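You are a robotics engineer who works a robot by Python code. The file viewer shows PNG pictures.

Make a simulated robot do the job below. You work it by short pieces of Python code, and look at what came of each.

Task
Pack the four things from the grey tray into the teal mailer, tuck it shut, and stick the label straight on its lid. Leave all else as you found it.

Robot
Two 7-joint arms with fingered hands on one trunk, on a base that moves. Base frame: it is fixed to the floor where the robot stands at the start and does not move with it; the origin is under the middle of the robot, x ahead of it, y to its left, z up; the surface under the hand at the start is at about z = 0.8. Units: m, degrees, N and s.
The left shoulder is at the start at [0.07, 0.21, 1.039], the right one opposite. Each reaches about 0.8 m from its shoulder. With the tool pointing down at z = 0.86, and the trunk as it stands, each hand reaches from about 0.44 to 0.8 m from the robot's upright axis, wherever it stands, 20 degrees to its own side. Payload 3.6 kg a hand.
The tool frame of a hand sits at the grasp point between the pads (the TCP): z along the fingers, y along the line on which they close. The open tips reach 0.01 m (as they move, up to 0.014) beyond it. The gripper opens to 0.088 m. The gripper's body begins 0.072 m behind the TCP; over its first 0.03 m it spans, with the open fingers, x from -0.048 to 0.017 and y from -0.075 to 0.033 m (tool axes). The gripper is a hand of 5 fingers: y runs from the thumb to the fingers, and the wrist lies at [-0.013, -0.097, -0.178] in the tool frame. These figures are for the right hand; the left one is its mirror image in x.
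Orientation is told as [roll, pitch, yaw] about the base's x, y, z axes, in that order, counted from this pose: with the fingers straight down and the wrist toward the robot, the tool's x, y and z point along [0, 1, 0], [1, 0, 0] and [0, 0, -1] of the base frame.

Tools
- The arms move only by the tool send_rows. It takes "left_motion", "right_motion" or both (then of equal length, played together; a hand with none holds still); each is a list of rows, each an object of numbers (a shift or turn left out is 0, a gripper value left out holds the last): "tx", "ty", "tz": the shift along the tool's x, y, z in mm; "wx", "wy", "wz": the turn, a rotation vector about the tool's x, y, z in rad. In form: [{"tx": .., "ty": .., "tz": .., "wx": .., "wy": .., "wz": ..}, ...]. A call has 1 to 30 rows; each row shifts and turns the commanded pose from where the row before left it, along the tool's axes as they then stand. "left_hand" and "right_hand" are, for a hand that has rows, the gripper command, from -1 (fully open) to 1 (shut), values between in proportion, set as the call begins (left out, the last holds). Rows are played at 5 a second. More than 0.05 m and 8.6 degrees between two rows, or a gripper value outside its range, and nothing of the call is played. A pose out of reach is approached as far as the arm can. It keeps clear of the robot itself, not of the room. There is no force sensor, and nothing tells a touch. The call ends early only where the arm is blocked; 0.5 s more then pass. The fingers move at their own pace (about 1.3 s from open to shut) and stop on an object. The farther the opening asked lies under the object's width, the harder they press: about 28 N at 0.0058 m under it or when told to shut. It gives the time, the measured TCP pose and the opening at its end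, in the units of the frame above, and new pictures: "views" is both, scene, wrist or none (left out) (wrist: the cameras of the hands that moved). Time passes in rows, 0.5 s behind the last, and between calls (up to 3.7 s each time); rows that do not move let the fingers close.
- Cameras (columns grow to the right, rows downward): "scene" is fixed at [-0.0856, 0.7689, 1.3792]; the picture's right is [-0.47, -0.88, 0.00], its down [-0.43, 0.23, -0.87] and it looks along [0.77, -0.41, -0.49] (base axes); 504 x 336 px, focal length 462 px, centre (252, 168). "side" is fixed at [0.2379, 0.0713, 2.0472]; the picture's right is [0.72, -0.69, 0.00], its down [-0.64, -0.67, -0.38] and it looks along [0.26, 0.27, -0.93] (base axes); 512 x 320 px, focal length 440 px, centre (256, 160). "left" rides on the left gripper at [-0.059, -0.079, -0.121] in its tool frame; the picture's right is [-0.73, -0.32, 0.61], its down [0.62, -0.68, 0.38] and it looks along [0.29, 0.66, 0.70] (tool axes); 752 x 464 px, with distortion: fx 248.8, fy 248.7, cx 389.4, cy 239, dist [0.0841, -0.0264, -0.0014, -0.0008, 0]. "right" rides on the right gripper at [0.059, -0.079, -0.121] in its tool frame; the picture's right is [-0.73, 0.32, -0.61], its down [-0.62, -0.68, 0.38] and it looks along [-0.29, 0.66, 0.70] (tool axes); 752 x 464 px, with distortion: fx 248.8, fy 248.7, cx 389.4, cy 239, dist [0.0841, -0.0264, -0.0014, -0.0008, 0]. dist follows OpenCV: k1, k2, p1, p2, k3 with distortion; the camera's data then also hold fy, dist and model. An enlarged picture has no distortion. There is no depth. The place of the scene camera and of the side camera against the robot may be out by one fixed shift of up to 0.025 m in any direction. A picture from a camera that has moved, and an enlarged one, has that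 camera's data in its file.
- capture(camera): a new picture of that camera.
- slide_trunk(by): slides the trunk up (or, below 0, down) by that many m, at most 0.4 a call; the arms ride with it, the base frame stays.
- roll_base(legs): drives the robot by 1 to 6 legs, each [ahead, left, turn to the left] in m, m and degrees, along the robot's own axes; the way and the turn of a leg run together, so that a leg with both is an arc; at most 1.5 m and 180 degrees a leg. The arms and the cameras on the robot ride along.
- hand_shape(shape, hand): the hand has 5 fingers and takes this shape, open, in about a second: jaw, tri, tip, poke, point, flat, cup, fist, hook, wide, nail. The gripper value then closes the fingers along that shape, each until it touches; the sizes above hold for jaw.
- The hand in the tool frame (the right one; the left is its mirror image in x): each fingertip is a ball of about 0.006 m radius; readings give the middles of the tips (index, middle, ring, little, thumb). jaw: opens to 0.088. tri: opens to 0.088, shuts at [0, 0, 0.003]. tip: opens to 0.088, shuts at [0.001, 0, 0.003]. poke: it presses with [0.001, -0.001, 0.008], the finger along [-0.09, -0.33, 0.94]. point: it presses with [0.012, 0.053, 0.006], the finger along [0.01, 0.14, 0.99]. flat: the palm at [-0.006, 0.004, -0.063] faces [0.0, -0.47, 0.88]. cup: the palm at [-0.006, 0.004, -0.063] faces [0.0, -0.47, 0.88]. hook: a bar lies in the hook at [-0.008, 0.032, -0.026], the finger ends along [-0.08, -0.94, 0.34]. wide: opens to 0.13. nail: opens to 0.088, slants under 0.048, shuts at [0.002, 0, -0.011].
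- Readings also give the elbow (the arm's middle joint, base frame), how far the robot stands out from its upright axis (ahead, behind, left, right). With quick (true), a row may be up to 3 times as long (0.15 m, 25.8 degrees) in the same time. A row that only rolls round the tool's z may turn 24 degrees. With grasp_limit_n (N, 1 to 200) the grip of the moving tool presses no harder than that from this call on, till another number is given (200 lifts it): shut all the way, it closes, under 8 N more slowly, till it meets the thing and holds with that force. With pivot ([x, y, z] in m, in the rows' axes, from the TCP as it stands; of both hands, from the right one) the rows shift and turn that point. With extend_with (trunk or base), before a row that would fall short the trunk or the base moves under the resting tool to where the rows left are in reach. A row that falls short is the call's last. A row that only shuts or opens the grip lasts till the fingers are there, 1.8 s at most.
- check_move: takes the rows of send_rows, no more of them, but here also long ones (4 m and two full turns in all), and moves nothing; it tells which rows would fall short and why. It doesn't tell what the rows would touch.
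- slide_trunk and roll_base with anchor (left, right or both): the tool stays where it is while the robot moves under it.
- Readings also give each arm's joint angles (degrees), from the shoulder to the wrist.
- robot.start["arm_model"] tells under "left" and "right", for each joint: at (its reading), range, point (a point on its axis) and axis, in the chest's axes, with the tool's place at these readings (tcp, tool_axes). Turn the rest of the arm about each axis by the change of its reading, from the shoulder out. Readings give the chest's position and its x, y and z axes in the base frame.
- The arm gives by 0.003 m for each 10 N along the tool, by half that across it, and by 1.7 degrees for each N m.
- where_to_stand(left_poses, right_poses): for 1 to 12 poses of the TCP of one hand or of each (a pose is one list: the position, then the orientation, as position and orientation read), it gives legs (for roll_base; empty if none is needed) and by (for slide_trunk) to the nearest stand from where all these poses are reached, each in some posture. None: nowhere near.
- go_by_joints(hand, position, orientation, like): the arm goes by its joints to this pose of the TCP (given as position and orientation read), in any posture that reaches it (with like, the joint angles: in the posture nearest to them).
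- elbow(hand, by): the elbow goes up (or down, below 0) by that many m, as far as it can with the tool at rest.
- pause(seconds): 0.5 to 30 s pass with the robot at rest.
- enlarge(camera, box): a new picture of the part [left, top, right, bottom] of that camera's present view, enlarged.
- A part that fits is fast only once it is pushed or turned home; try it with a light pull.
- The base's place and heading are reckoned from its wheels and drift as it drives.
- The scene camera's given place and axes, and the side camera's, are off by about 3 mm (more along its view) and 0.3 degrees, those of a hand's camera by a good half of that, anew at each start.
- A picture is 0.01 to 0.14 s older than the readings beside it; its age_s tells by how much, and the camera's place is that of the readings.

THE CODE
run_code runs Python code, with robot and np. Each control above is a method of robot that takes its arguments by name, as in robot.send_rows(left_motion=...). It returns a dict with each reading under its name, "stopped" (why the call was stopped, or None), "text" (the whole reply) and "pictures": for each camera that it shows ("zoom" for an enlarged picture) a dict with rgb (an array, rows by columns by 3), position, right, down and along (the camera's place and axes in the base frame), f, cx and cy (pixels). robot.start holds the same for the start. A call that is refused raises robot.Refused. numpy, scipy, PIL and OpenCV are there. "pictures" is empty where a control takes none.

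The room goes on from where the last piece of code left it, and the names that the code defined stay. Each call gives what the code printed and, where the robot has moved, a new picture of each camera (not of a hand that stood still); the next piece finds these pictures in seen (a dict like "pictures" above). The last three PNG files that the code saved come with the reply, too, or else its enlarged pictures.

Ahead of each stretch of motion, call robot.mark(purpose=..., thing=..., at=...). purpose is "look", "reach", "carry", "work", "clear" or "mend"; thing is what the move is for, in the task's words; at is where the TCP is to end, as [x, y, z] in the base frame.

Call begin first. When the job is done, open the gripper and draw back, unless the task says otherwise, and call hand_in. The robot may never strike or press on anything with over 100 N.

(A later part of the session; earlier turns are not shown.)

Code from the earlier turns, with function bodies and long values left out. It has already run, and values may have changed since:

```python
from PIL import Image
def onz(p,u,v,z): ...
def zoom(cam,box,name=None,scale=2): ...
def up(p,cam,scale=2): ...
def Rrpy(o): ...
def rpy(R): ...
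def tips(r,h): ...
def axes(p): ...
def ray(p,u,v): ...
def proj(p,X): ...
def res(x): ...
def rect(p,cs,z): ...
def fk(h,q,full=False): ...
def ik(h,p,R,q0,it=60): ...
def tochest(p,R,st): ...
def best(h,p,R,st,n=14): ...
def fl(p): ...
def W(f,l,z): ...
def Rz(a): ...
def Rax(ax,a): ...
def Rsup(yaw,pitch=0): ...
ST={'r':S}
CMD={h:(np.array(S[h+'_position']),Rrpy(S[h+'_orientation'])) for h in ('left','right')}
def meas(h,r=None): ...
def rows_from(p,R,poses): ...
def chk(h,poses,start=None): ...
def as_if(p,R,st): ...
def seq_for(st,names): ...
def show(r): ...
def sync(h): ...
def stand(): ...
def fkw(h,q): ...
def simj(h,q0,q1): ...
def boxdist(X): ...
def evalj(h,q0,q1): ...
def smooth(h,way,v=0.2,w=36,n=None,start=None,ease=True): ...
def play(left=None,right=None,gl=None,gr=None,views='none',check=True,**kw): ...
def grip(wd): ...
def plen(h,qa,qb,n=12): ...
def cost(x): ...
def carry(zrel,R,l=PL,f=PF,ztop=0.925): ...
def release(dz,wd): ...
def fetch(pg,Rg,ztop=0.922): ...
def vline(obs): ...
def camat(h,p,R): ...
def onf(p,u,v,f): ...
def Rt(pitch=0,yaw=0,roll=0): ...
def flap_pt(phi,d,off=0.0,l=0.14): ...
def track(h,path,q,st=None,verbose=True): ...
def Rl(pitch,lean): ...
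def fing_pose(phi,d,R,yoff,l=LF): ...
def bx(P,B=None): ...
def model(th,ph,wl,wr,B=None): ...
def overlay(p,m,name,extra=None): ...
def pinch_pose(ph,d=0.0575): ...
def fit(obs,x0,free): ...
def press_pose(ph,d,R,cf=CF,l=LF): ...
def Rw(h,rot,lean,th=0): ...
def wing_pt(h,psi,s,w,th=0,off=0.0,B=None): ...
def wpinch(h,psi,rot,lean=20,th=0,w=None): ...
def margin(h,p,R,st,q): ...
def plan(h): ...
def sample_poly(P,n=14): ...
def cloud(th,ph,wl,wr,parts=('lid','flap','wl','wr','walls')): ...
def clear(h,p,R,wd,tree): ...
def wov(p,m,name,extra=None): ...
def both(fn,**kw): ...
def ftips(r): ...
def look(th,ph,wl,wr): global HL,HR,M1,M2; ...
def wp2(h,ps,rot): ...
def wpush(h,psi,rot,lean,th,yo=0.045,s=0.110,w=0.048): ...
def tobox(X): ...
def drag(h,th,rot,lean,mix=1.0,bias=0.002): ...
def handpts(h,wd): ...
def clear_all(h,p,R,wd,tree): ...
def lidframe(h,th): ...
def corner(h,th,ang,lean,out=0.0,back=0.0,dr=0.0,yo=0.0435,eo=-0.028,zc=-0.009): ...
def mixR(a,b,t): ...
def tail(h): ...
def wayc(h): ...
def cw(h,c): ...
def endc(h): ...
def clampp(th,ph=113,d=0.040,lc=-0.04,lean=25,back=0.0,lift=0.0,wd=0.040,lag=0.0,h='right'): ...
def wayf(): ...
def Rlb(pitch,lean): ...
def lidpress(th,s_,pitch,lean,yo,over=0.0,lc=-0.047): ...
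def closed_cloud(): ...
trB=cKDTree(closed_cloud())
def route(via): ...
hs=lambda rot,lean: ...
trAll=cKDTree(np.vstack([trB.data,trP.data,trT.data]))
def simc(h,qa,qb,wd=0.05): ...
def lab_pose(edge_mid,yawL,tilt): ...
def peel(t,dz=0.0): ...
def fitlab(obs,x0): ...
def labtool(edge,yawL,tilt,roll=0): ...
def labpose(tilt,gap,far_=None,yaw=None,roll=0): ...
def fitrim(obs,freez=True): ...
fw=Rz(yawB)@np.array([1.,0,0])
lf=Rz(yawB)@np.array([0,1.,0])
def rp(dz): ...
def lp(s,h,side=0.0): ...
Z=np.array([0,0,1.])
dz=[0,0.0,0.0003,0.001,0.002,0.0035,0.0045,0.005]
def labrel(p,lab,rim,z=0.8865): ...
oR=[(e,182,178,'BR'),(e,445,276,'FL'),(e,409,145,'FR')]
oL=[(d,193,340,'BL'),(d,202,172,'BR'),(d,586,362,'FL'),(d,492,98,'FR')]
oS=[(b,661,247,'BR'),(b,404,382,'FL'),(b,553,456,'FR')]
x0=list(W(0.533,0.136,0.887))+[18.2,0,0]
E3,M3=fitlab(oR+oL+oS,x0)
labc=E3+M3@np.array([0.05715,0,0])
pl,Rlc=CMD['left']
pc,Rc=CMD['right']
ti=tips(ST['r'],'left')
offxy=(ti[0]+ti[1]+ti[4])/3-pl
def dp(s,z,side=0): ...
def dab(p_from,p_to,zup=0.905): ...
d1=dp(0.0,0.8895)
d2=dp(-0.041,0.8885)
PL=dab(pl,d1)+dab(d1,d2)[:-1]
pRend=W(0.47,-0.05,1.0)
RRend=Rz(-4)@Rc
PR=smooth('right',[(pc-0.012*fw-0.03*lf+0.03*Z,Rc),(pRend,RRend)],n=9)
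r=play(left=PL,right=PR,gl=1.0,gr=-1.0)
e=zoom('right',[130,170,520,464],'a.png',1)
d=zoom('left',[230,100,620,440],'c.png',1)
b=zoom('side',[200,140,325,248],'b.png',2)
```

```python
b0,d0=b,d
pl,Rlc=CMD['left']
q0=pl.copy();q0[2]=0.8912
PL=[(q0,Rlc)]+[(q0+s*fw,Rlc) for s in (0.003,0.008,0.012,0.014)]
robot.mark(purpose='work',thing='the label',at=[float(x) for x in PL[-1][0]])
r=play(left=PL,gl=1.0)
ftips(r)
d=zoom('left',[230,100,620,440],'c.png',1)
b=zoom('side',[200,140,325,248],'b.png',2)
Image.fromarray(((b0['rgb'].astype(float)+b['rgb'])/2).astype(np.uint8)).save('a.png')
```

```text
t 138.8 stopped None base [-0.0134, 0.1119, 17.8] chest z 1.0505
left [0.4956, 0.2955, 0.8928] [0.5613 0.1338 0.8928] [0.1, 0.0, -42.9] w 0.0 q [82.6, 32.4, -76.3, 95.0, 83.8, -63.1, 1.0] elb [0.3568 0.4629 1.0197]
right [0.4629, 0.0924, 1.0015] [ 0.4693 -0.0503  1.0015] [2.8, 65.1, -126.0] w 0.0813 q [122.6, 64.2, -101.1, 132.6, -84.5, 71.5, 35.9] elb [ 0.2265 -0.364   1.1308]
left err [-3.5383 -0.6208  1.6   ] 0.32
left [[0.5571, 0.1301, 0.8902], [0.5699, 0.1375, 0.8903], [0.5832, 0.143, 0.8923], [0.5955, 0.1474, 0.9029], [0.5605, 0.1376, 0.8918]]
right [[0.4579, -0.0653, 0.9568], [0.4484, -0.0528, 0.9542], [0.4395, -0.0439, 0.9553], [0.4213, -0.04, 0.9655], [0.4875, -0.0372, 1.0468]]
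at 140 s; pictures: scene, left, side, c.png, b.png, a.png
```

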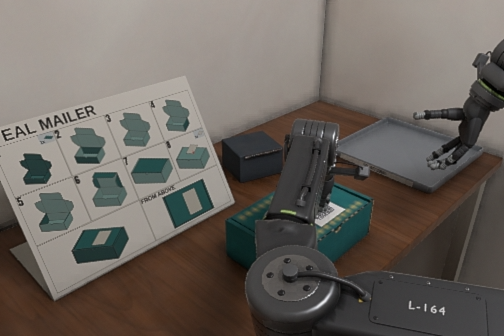

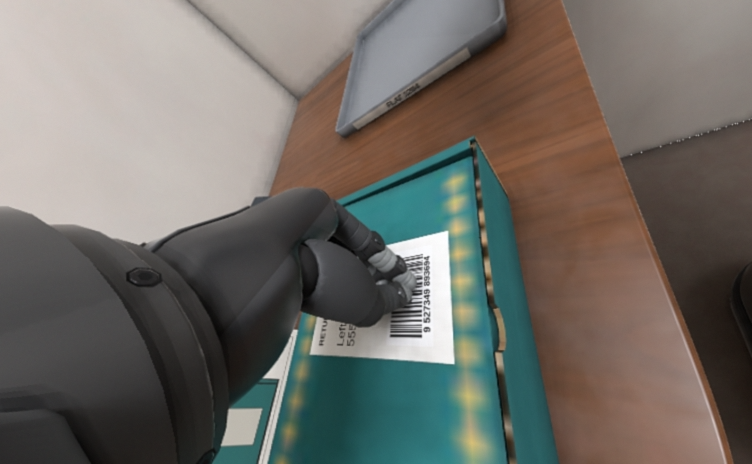

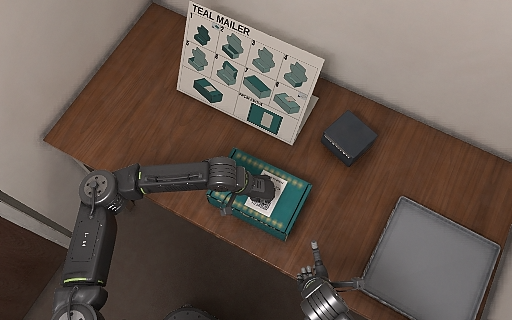

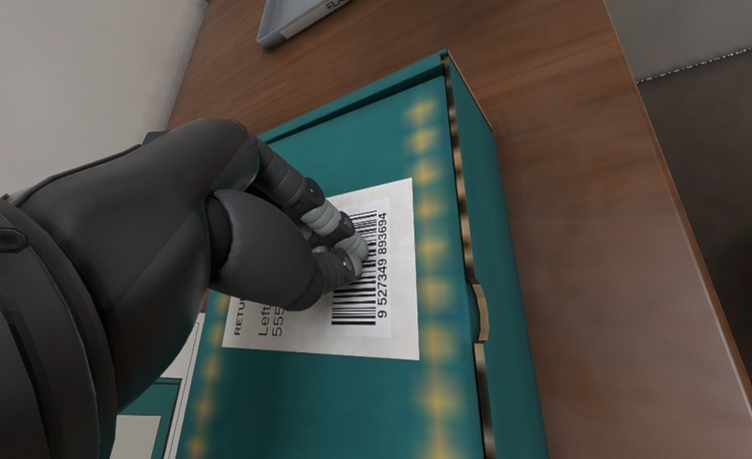

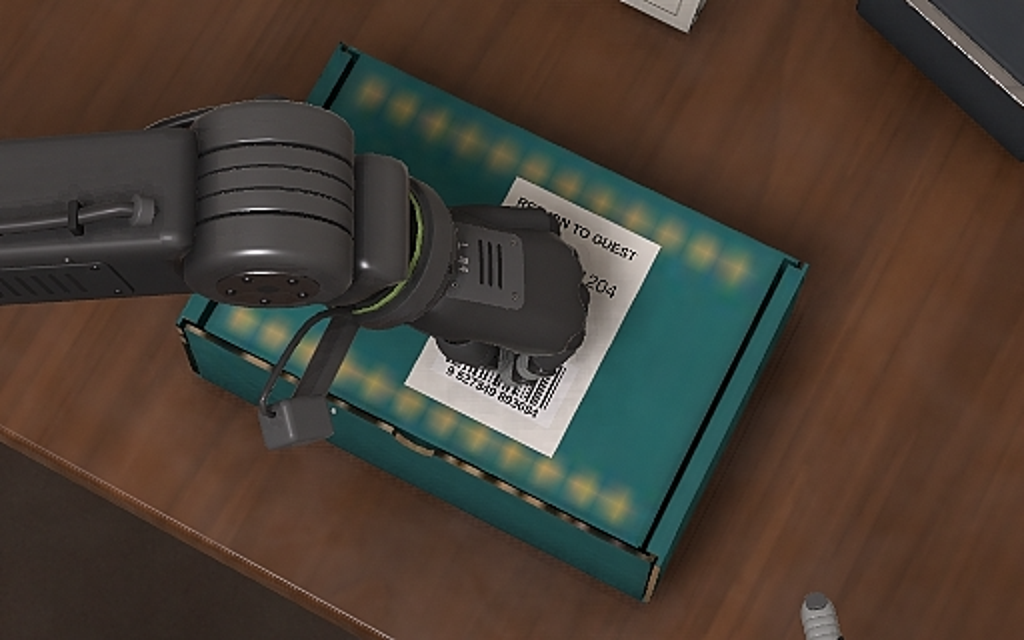

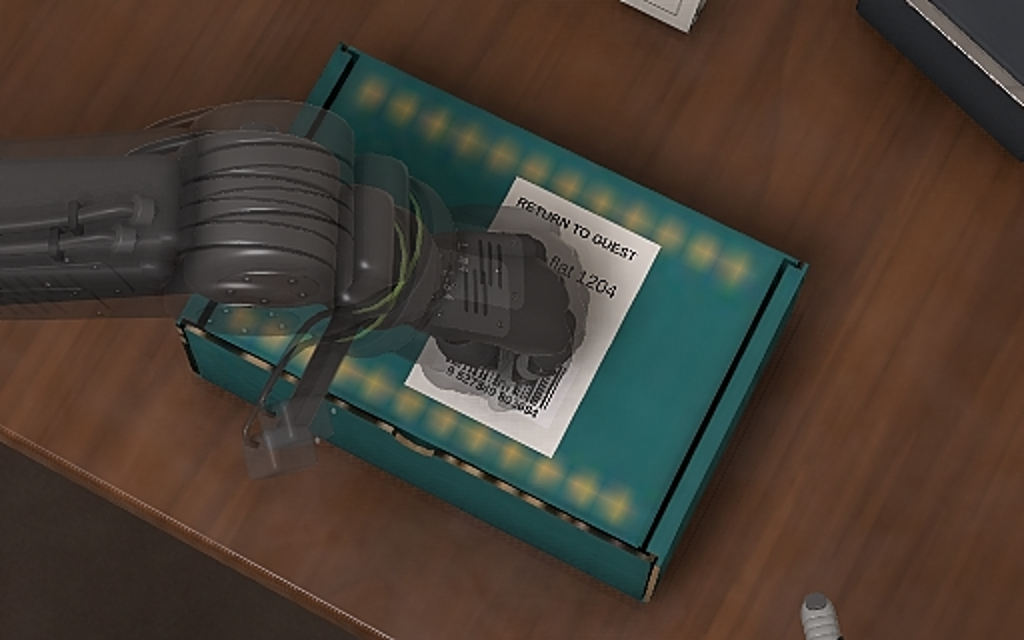

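```python
pl,Rlc=CMD['left']
def at(s,z,side=0):
    q=pl+s*fw+side*lf;q[2]=z;return q
PL=smooth('left',[(at(0.030,0.8927),Rlc,0.06),(at(0.064,0.8941),Rlc,0.06),(at(0.074,0.912,0.004),Rlc,0.08)])
for p,R in PL: print(fl(p))
robot.mark(purpose='work',thing='the label',at=[float(x) for x in PL[-1][0]])
Rend=Rt(-25,-25);pend=W(0.56,0.38,1.0)
P2=smooth('left',[(at(0.066,0.955,0.045),mixR(Rlc,Rend,0.2)),(pend,Rend)],start=PL[-1])
print(chk('left',PL+P2))
for i,(p,R) in enumerate(P2): print(fl(p),clear_all('left',p,R,min(0.088,0.0135*(i+2)),trAll))
r=play(left=PL,gl=1.0,check=False)
robot.mark(purpose='clear',thing='the teal mailer',at=[float(x) for x in pend])
r=play(left=P2,gl=-1.0,check=False)
b=zoom('side',[200,140,325,248],'b.png',2)
c=zoom('scene',[210,160,390,300],'c.png',2)
e=zoom('right',[220,220,450,440],'a.png',1)
```

```text
[0.5694 0.1345 0.8914]
[0.5809 0.1347 0.892 ]
[0.5928 0.135  0.8926]
[0.6052 0.1349 0.893 ]
[0.6179 0.1347 0.8934]
[0.6285 0.1356 0.8941]
[0.6362 0.1384 0.905 ]
[0.6387 0.1399 0.912 ]
every row is in reach
left fingertips at the last pose, as now bent (base frame): [[0.42, 0.523, 0.997], [0.422, 0.538, 0.998], [0.425, 0.551, 1.0], [0.424, 0.565, 1.01], [0.416, 0.53, 0.996]]
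[0.6371 0.1487 0.9237] {'index': 28, 'middle': 28, 'thumb': 27}
[0.632  0.1722 0.9496] {}
[0.6248 0.1995 0.9635] {}
[0.6161 0.2288 0.9748] {}
[0.6059 0.2599 0.9844] {}
[0.5942 0.2931 0.992 ] {}
[0.5808 0.3285 0.9973] {}
[0.5662 0.3649 0.9998] {}
[0.56 0.38 1.  ] {}
t 144.0 stopped None base [-0.0134, 0.1119, 17.8] chest z 1.0514
left [0.565, 0.3239, 0.9099] [0.636  0.1401 0.9099] [0.3, 0.1, -42.8] w 0.0 q [84.7, 23.2, -73.2, 71.7, 89.3, -66.3, -14.6] elb [0.3815 0.4181 1.0316]
right [0.4632, 0.0924, 1.0014] [ 0.4696 -0.0503  1.0014] [2.8, 65.1, -126.0] w 0.0813 q [122.7, 64.3, -101.1, 132.7, -84.5, 71.6, 36.0] elb [ 0.2265 -0.364   1.1308]
left err [-2.7235  0.2065 -2.1   ] 0.37
t 146.7 stopped None base [-0.0134, 0.1119, 17.8] chest z 1.0398
left [0.4193, 0.5289, 0.998] [0.5583 0.3793 0.998 ] [0.4, -25.0, -8.0] w 0.0824 q [79.9, 77.4, -63.7, 116.8, 77.6, -45.7, 19.2] elb [0.1797 0.6144 1.0337]
right [0.4631, 0.0928, 1.0012] [ 0.4697 -0.0499  1.0012] [2.8, 65.1, -126.0] w 0.0813 q [123.8, 63.9, -100.6, 131.7, -82.8, 72.4, 35.3] elb [ 0.2261 -0.3602  1.1222]
left err [-1.7244 -0.6901 -2.    ] 0.43
at 149 s; pictures: scene, left, side, b.png, c.png, a.png
```

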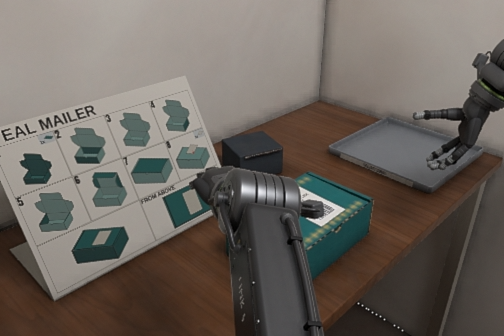

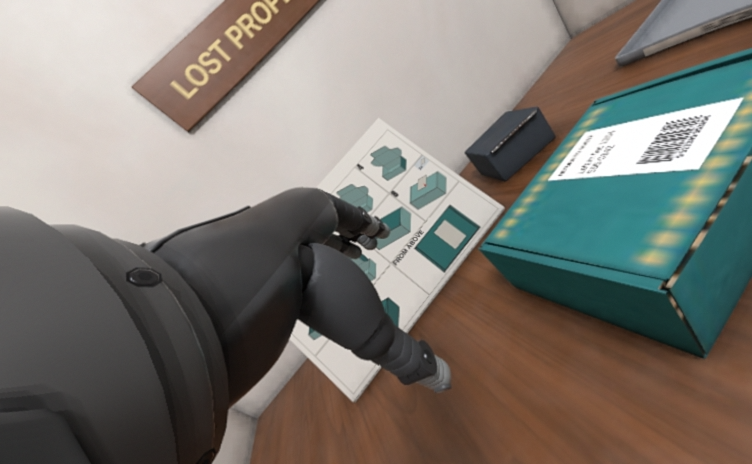

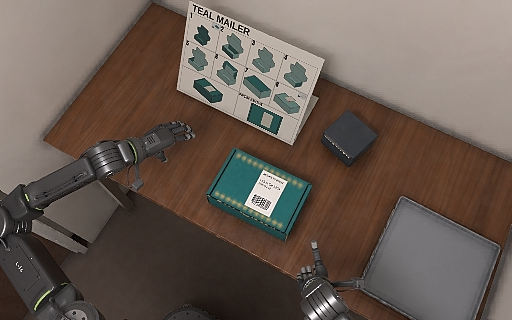

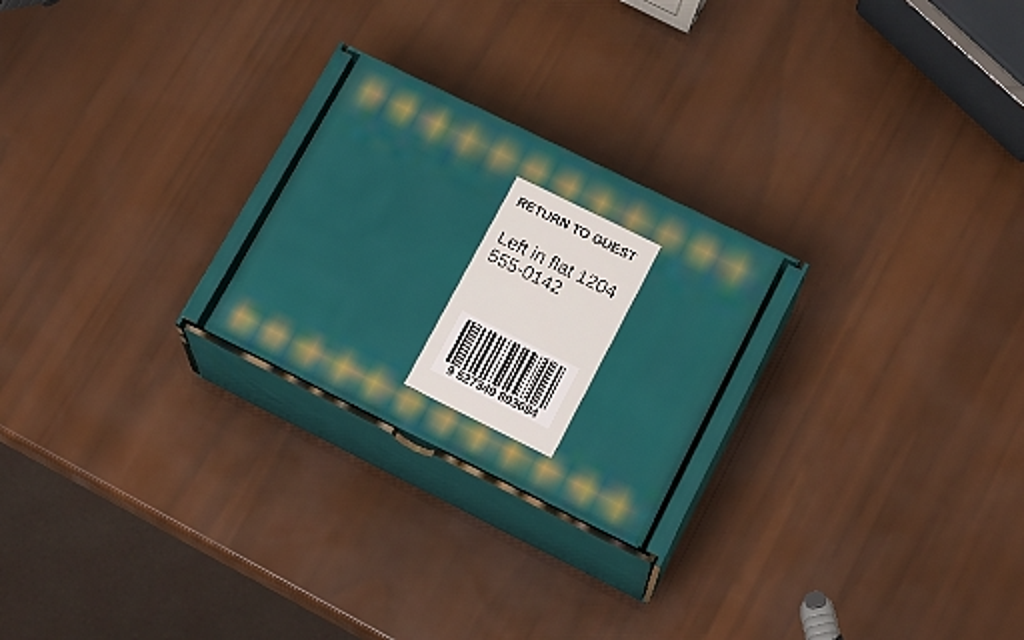

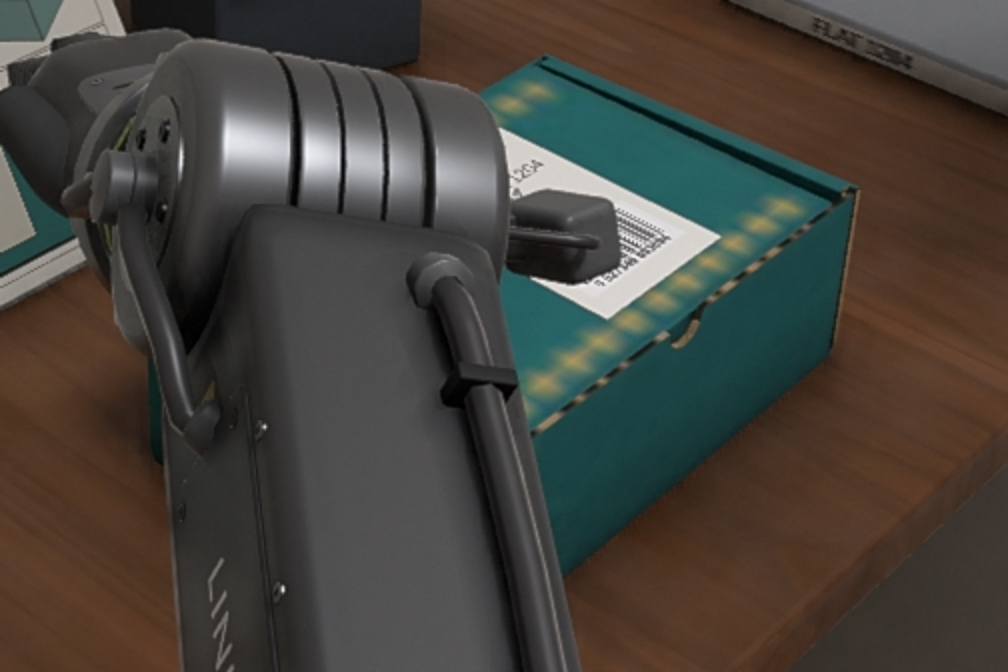

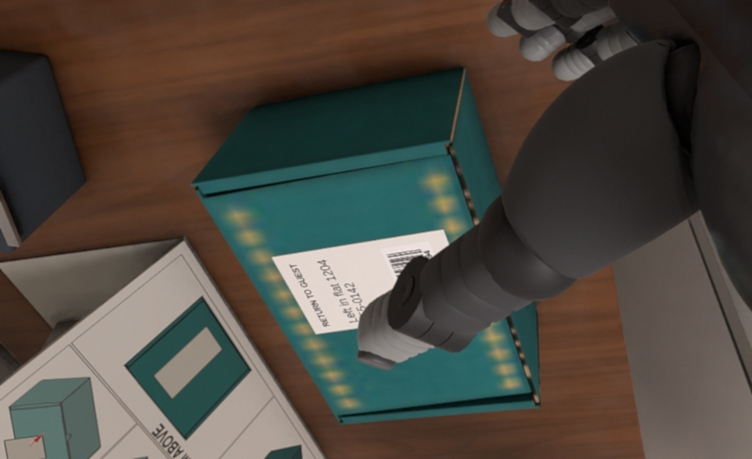

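```python
Lc=np.array([onz(b,u,v,0.886) for u,v in [(517,177),(661,247),(552,456),(404,383)]])
Bc=np.array([onz(b,u,v,0.886) for u,v in [(341,43),(809,264),(658,559),(177,322)]])
def ang(Q):
    v1=(Q[0]-Q[3])+(Q[1]-Q[2]);v2=(Q[0]-Q[1])+(Q[3]-Q[2])
    return np.degrees(np.arctan2(v1[1],v1[0])),np.degrees(np.arctan2(v2[1],v2[0]))-90
print('label',ang(Lc),'box',ang(Bc),'offset mm',fl(Lc.mean(0)-Bc.mean(0))*1000)
d=zoom('left',[470,40,752,370],'c.png',2)
s2=robot.capture(camera='side')['pictures']['side']
st=robot.start['pictures']['side']['rgb']
Image.fromarray(np.vstack([st,s2['rgb']])).resize((1024,1280),Image.BICUBIC).save('a.png')
```

```text
label (np.float64(18.315412717511528), np.float64(18.459035926721256)) box (np.float64(18.017881647520717), np.float64(18.804923384802436)) offset mm [ -0.6495 -21.547    0.    ]
at 153 s; pictures: c.png, a.png
```

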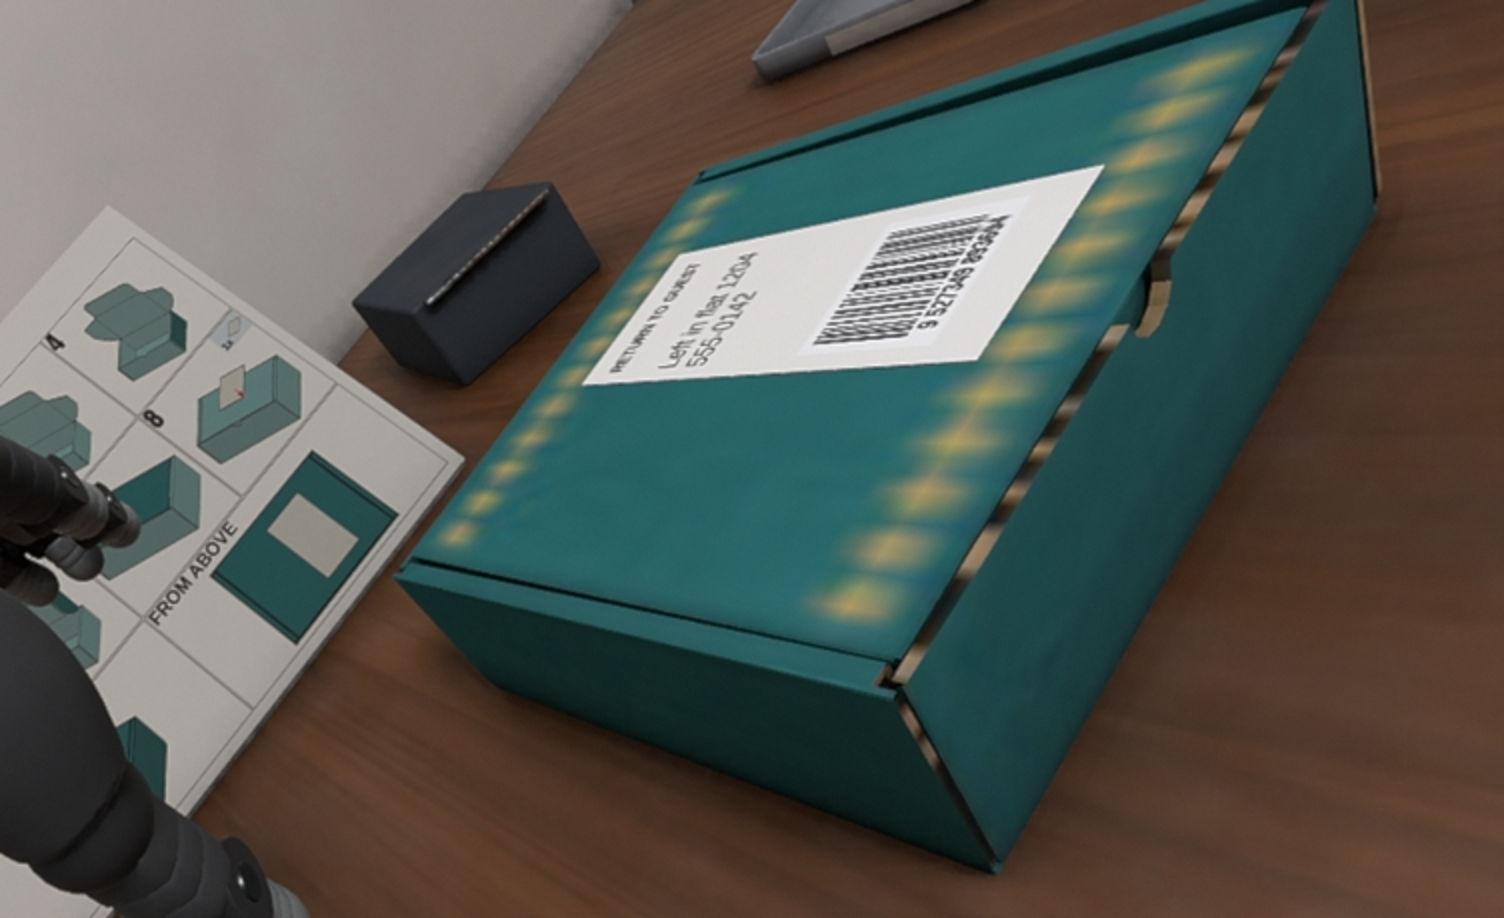

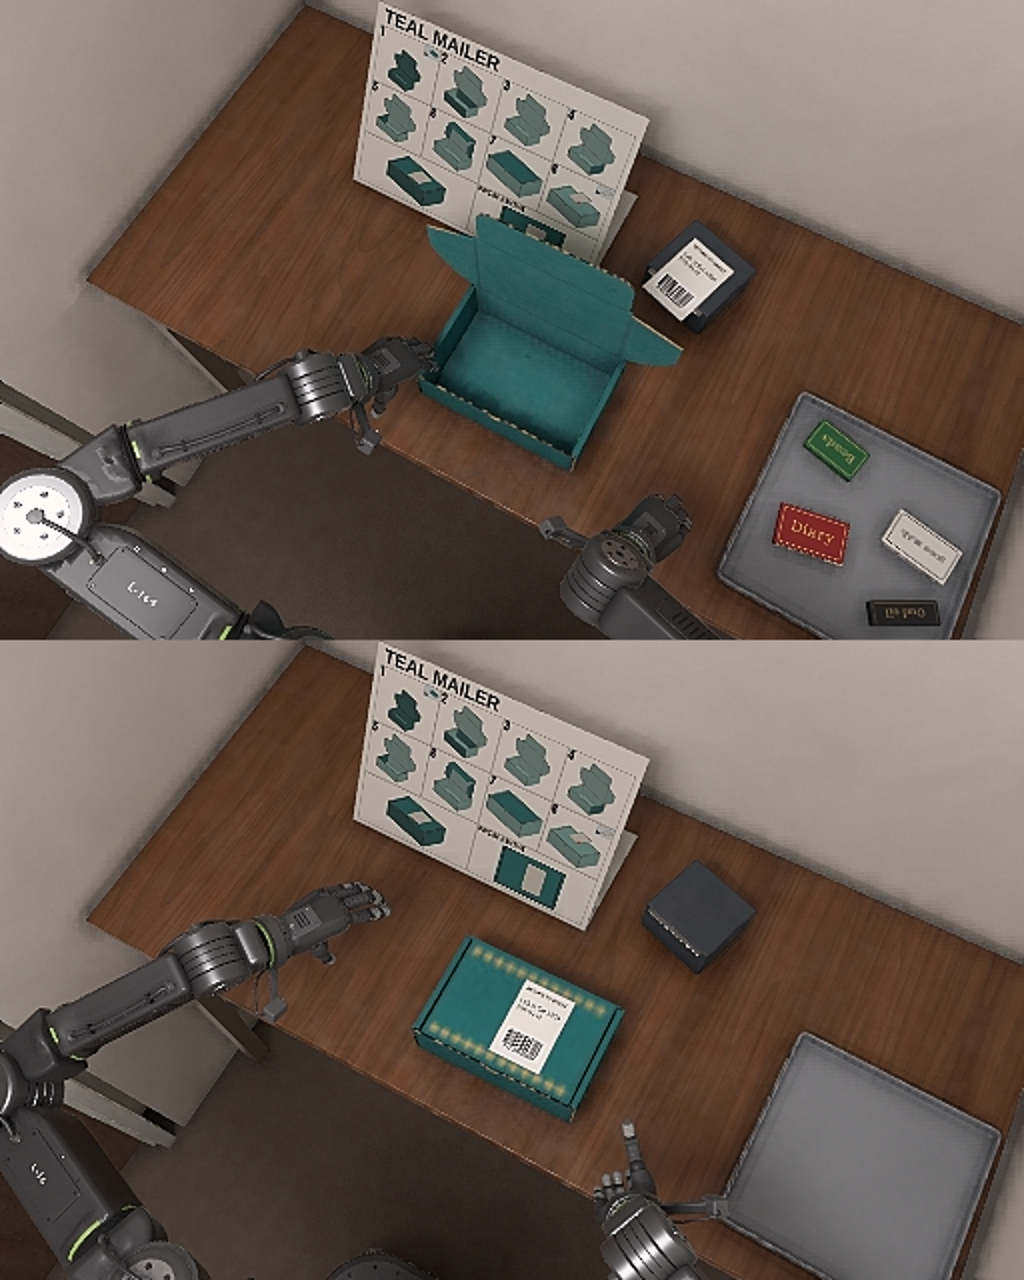

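Request:
hand_in()

```text
Handed in.
```

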